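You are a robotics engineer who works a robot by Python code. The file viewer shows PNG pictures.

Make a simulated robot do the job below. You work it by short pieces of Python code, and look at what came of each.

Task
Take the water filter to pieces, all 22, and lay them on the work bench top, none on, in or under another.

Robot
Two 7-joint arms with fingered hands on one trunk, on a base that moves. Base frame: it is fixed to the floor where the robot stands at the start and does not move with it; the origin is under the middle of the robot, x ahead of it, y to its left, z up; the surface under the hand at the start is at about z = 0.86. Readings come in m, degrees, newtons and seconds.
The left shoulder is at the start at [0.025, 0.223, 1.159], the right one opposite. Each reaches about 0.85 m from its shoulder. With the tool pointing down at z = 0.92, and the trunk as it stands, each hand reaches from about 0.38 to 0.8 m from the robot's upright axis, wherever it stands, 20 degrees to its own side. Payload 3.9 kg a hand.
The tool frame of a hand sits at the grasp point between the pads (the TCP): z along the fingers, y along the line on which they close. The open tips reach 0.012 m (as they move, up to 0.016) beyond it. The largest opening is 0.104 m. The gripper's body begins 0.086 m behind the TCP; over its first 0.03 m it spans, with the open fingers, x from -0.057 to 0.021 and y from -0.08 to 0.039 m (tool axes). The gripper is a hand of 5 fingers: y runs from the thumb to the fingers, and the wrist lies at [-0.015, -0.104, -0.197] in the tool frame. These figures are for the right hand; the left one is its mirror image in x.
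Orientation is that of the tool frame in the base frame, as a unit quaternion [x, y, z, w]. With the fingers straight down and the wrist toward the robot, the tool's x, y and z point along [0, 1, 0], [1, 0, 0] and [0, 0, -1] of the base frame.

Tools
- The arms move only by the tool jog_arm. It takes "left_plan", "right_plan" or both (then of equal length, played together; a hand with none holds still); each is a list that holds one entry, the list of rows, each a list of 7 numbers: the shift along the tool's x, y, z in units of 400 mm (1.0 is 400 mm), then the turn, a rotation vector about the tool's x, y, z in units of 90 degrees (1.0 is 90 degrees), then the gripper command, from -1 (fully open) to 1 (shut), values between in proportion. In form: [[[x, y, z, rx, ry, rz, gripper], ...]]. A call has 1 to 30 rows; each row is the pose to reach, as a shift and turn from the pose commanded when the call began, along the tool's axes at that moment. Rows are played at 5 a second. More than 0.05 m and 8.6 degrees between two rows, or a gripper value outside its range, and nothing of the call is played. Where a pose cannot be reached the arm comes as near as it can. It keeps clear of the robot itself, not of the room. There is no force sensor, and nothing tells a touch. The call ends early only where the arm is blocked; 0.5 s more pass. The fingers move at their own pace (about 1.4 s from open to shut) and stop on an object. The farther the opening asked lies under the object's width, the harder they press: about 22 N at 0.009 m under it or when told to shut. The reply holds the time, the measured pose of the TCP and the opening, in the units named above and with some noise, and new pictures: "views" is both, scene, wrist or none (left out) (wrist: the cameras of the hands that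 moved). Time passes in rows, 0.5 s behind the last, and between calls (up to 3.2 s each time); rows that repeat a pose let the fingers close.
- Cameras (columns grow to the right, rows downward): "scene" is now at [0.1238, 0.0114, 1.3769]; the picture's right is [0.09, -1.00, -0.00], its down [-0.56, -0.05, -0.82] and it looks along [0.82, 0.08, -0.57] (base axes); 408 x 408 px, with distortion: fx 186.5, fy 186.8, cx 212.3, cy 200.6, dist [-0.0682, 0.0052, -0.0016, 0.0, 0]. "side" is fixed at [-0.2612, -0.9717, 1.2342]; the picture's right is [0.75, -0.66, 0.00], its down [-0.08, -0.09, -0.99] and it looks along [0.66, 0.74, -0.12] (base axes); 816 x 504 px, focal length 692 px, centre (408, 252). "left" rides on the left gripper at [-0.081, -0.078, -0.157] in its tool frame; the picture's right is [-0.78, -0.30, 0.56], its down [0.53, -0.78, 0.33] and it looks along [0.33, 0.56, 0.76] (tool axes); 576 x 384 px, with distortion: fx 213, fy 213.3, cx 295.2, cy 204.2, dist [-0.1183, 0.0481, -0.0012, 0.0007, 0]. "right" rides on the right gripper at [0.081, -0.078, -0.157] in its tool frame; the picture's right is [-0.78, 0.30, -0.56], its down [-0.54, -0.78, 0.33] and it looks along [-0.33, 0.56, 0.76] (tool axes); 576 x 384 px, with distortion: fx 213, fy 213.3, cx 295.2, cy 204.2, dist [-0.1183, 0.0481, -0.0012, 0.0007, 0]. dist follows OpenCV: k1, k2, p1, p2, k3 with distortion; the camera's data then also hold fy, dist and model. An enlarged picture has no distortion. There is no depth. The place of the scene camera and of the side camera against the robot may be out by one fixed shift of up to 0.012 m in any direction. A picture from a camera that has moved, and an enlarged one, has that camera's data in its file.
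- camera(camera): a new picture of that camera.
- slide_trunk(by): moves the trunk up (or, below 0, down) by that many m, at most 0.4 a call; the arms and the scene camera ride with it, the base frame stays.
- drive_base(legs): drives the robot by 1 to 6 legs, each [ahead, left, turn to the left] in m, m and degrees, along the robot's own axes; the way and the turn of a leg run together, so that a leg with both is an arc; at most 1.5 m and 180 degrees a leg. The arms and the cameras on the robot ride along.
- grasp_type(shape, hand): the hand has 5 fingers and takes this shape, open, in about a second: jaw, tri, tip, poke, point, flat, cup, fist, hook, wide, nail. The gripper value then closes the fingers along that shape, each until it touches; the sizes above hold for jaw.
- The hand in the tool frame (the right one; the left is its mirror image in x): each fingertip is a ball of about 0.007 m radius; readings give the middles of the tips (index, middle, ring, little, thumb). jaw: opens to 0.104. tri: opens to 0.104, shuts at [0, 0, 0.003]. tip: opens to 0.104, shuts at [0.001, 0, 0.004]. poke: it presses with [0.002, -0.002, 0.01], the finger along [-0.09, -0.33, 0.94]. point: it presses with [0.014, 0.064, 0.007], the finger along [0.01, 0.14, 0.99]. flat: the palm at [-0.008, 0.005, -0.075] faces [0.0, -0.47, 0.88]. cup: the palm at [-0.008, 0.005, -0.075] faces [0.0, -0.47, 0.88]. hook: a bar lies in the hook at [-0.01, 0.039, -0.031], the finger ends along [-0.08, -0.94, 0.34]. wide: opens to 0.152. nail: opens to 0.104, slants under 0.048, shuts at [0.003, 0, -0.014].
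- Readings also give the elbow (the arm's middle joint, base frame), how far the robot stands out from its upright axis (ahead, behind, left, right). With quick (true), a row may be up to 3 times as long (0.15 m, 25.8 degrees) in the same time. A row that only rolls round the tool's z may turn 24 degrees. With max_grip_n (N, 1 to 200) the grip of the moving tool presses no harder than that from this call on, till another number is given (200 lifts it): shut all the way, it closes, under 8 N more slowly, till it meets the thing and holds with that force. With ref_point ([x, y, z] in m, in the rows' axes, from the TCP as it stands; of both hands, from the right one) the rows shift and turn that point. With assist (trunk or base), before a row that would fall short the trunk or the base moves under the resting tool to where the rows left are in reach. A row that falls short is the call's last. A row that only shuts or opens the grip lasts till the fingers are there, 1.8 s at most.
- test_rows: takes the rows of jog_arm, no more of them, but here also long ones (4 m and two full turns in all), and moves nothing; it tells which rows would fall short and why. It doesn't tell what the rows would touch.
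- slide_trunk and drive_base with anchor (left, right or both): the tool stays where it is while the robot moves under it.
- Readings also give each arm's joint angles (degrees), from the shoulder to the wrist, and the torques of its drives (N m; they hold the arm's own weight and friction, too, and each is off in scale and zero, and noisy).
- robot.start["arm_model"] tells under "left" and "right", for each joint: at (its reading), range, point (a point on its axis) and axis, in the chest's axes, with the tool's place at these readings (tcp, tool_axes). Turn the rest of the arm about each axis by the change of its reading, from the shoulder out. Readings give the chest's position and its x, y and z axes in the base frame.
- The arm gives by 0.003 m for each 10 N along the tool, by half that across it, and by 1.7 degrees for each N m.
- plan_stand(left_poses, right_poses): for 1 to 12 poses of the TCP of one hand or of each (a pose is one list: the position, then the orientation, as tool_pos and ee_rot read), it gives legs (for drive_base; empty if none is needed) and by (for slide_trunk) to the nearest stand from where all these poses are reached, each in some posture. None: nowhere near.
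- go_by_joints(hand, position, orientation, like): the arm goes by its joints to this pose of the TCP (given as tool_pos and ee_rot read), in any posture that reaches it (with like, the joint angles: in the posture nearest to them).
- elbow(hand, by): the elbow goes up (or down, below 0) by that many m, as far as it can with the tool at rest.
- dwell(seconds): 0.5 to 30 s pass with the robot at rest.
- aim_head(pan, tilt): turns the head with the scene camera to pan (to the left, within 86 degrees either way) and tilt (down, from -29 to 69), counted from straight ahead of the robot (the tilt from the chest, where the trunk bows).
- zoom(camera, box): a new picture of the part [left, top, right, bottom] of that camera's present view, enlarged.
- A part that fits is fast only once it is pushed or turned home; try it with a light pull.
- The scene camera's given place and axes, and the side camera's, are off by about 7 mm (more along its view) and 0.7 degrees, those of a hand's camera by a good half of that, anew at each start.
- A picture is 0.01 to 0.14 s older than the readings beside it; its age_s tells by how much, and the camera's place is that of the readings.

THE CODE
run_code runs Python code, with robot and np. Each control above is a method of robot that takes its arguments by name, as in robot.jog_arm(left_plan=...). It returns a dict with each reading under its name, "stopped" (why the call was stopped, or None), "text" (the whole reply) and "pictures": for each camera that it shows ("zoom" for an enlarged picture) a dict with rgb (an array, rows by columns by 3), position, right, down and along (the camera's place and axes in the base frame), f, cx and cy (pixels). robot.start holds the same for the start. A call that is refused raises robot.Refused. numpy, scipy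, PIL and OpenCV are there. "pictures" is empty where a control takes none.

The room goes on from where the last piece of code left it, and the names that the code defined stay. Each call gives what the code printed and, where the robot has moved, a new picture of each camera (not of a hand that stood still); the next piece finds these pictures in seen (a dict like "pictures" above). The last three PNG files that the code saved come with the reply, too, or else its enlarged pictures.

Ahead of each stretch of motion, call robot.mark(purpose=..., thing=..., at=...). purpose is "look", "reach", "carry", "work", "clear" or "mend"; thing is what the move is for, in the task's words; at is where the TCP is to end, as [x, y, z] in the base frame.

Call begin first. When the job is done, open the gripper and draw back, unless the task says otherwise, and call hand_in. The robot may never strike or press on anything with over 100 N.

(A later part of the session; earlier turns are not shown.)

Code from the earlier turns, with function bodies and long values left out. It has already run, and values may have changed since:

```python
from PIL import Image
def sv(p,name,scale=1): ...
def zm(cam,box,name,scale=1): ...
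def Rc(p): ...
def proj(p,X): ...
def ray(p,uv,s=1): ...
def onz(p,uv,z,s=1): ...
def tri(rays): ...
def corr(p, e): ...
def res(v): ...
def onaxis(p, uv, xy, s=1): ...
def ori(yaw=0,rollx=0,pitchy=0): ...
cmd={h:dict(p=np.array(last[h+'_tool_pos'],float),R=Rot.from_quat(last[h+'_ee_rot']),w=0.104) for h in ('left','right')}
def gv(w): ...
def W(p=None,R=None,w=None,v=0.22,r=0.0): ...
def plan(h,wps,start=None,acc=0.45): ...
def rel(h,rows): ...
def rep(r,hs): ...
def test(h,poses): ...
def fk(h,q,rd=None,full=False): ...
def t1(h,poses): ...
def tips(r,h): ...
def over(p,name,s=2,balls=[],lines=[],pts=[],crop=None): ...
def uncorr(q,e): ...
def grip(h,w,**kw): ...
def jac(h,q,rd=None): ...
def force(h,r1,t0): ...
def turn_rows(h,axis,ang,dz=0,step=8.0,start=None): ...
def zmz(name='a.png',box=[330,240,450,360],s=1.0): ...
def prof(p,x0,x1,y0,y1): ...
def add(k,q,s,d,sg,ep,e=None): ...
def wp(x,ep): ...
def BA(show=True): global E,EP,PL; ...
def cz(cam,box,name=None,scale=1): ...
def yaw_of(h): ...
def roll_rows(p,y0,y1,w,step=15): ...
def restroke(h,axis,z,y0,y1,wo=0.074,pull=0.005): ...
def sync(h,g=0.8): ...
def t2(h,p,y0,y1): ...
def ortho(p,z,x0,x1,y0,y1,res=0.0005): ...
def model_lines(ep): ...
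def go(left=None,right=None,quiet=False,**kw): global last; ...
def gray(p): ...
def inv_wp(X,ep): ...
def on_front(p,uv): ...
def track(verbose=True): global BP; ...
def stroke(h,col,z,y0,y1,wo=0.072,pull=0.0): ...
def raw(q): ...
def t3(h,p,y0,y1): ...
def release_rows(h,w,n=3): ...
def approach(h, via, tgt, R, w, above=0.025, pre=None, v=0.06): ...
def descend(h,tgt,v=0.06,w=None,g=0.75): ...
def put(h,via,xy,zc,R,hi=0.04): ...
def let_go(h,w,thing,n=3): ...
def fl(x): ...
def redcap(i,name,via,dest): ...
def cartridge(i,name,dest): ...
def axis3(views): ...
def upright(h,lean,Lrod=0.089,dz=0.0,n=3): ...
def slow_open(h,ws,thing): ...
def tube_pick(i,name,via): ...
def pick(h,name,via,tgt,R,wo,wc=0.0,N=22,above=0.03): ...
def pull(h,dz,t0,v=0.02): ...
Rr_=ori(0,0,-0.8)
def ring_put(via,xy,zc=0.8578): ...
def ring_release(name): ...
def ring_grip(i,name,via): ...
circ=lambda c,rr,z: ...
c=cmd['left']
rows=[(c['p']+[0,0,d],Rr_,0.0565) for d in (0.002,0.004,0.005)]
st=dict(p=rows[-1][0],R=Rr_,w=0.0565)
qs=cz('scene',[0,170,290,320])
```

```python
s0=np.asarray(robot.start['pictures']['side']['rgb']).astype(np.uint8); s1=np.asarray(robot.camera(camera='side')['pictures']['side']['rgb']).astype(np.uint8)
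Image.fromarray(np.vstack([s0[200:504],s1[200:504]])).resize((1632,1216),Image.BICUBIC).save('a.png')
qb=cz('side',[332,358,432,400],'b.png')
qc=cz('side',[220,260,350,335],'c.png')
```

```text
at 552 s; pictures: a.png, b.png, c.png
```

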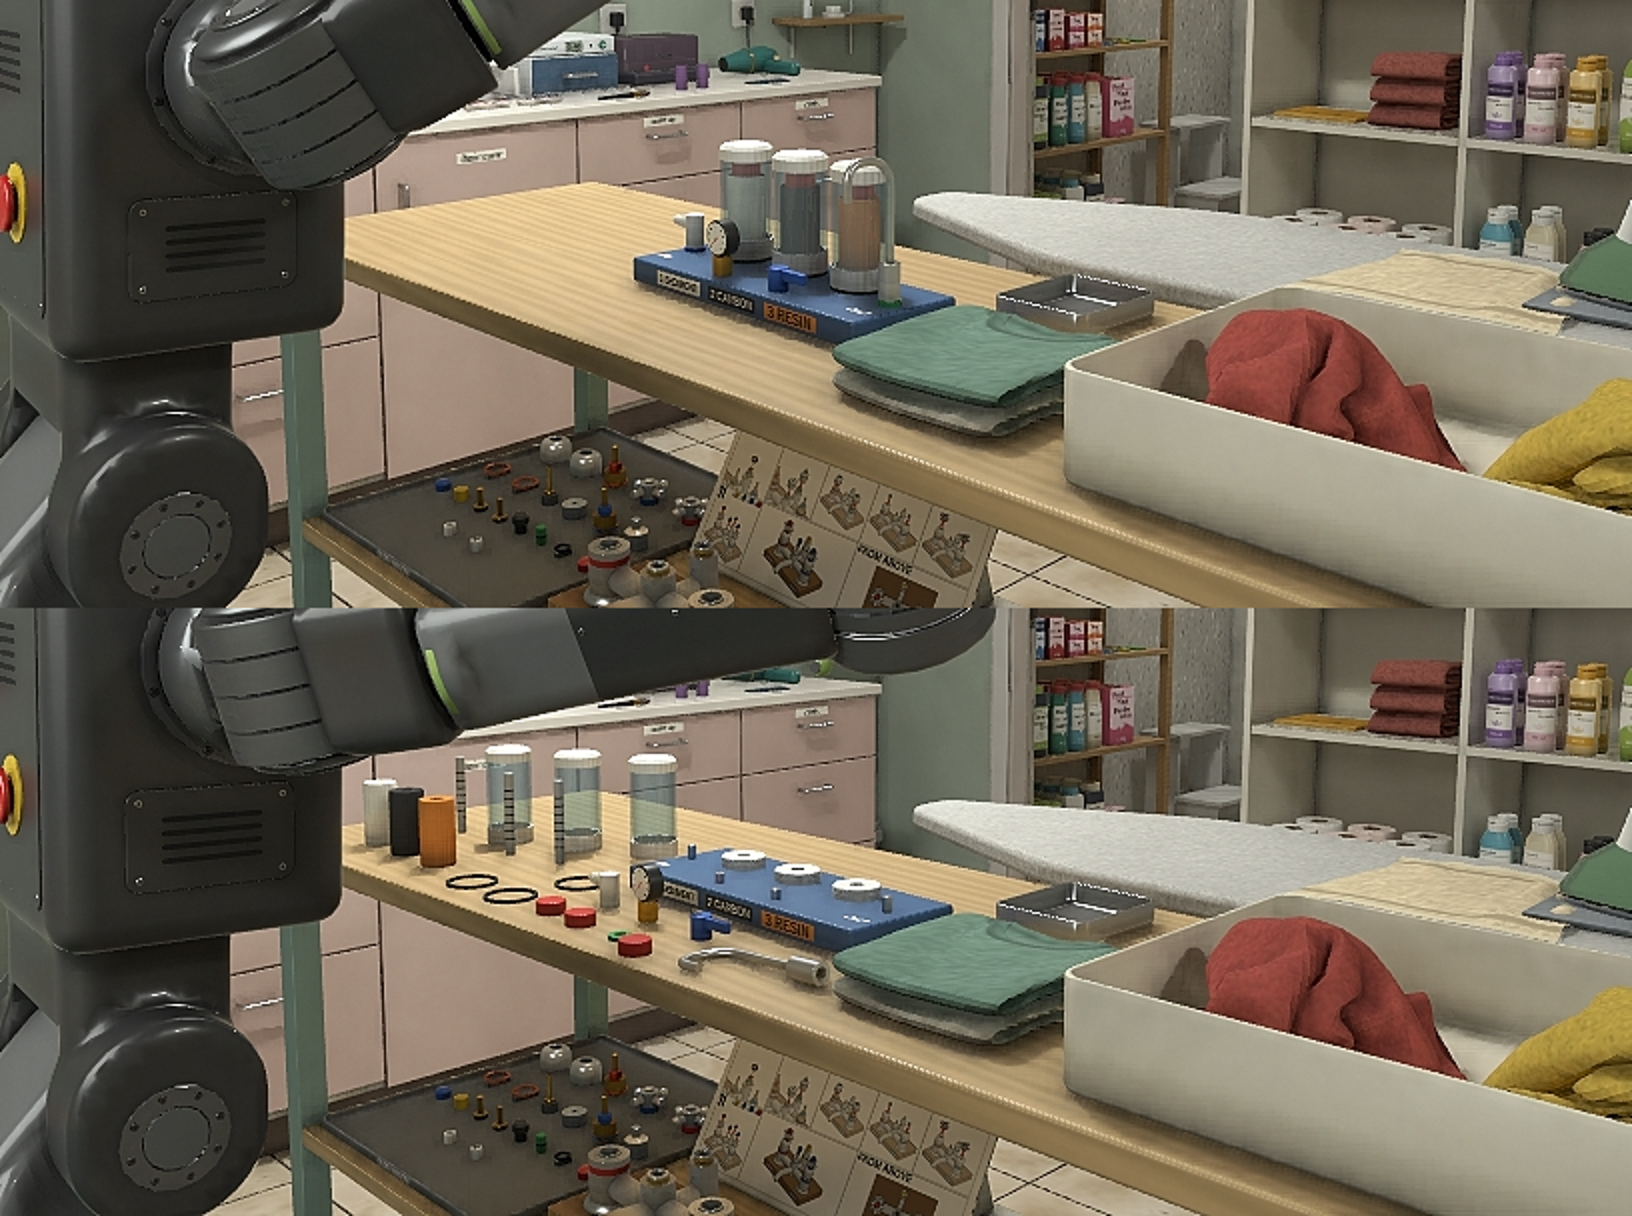

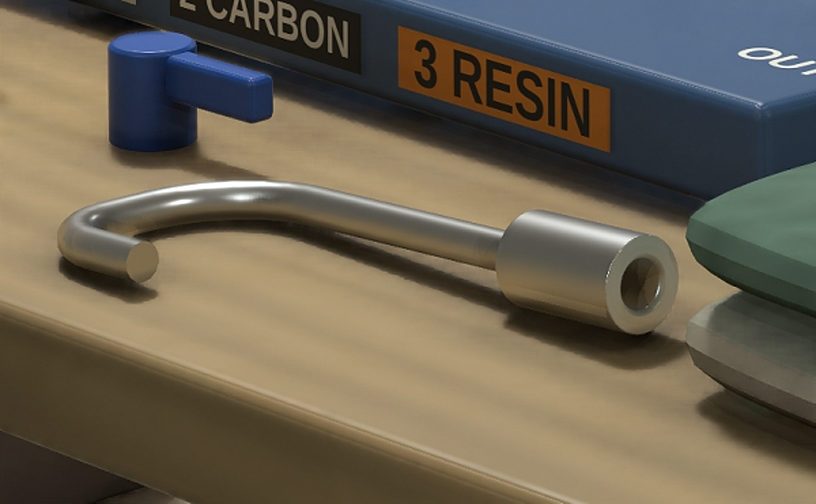

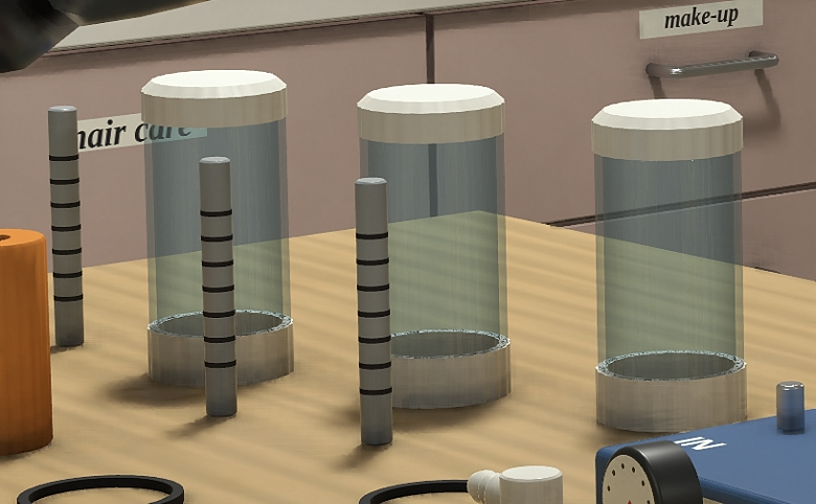

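Request:
hand_in()

```text
Handed in.
```

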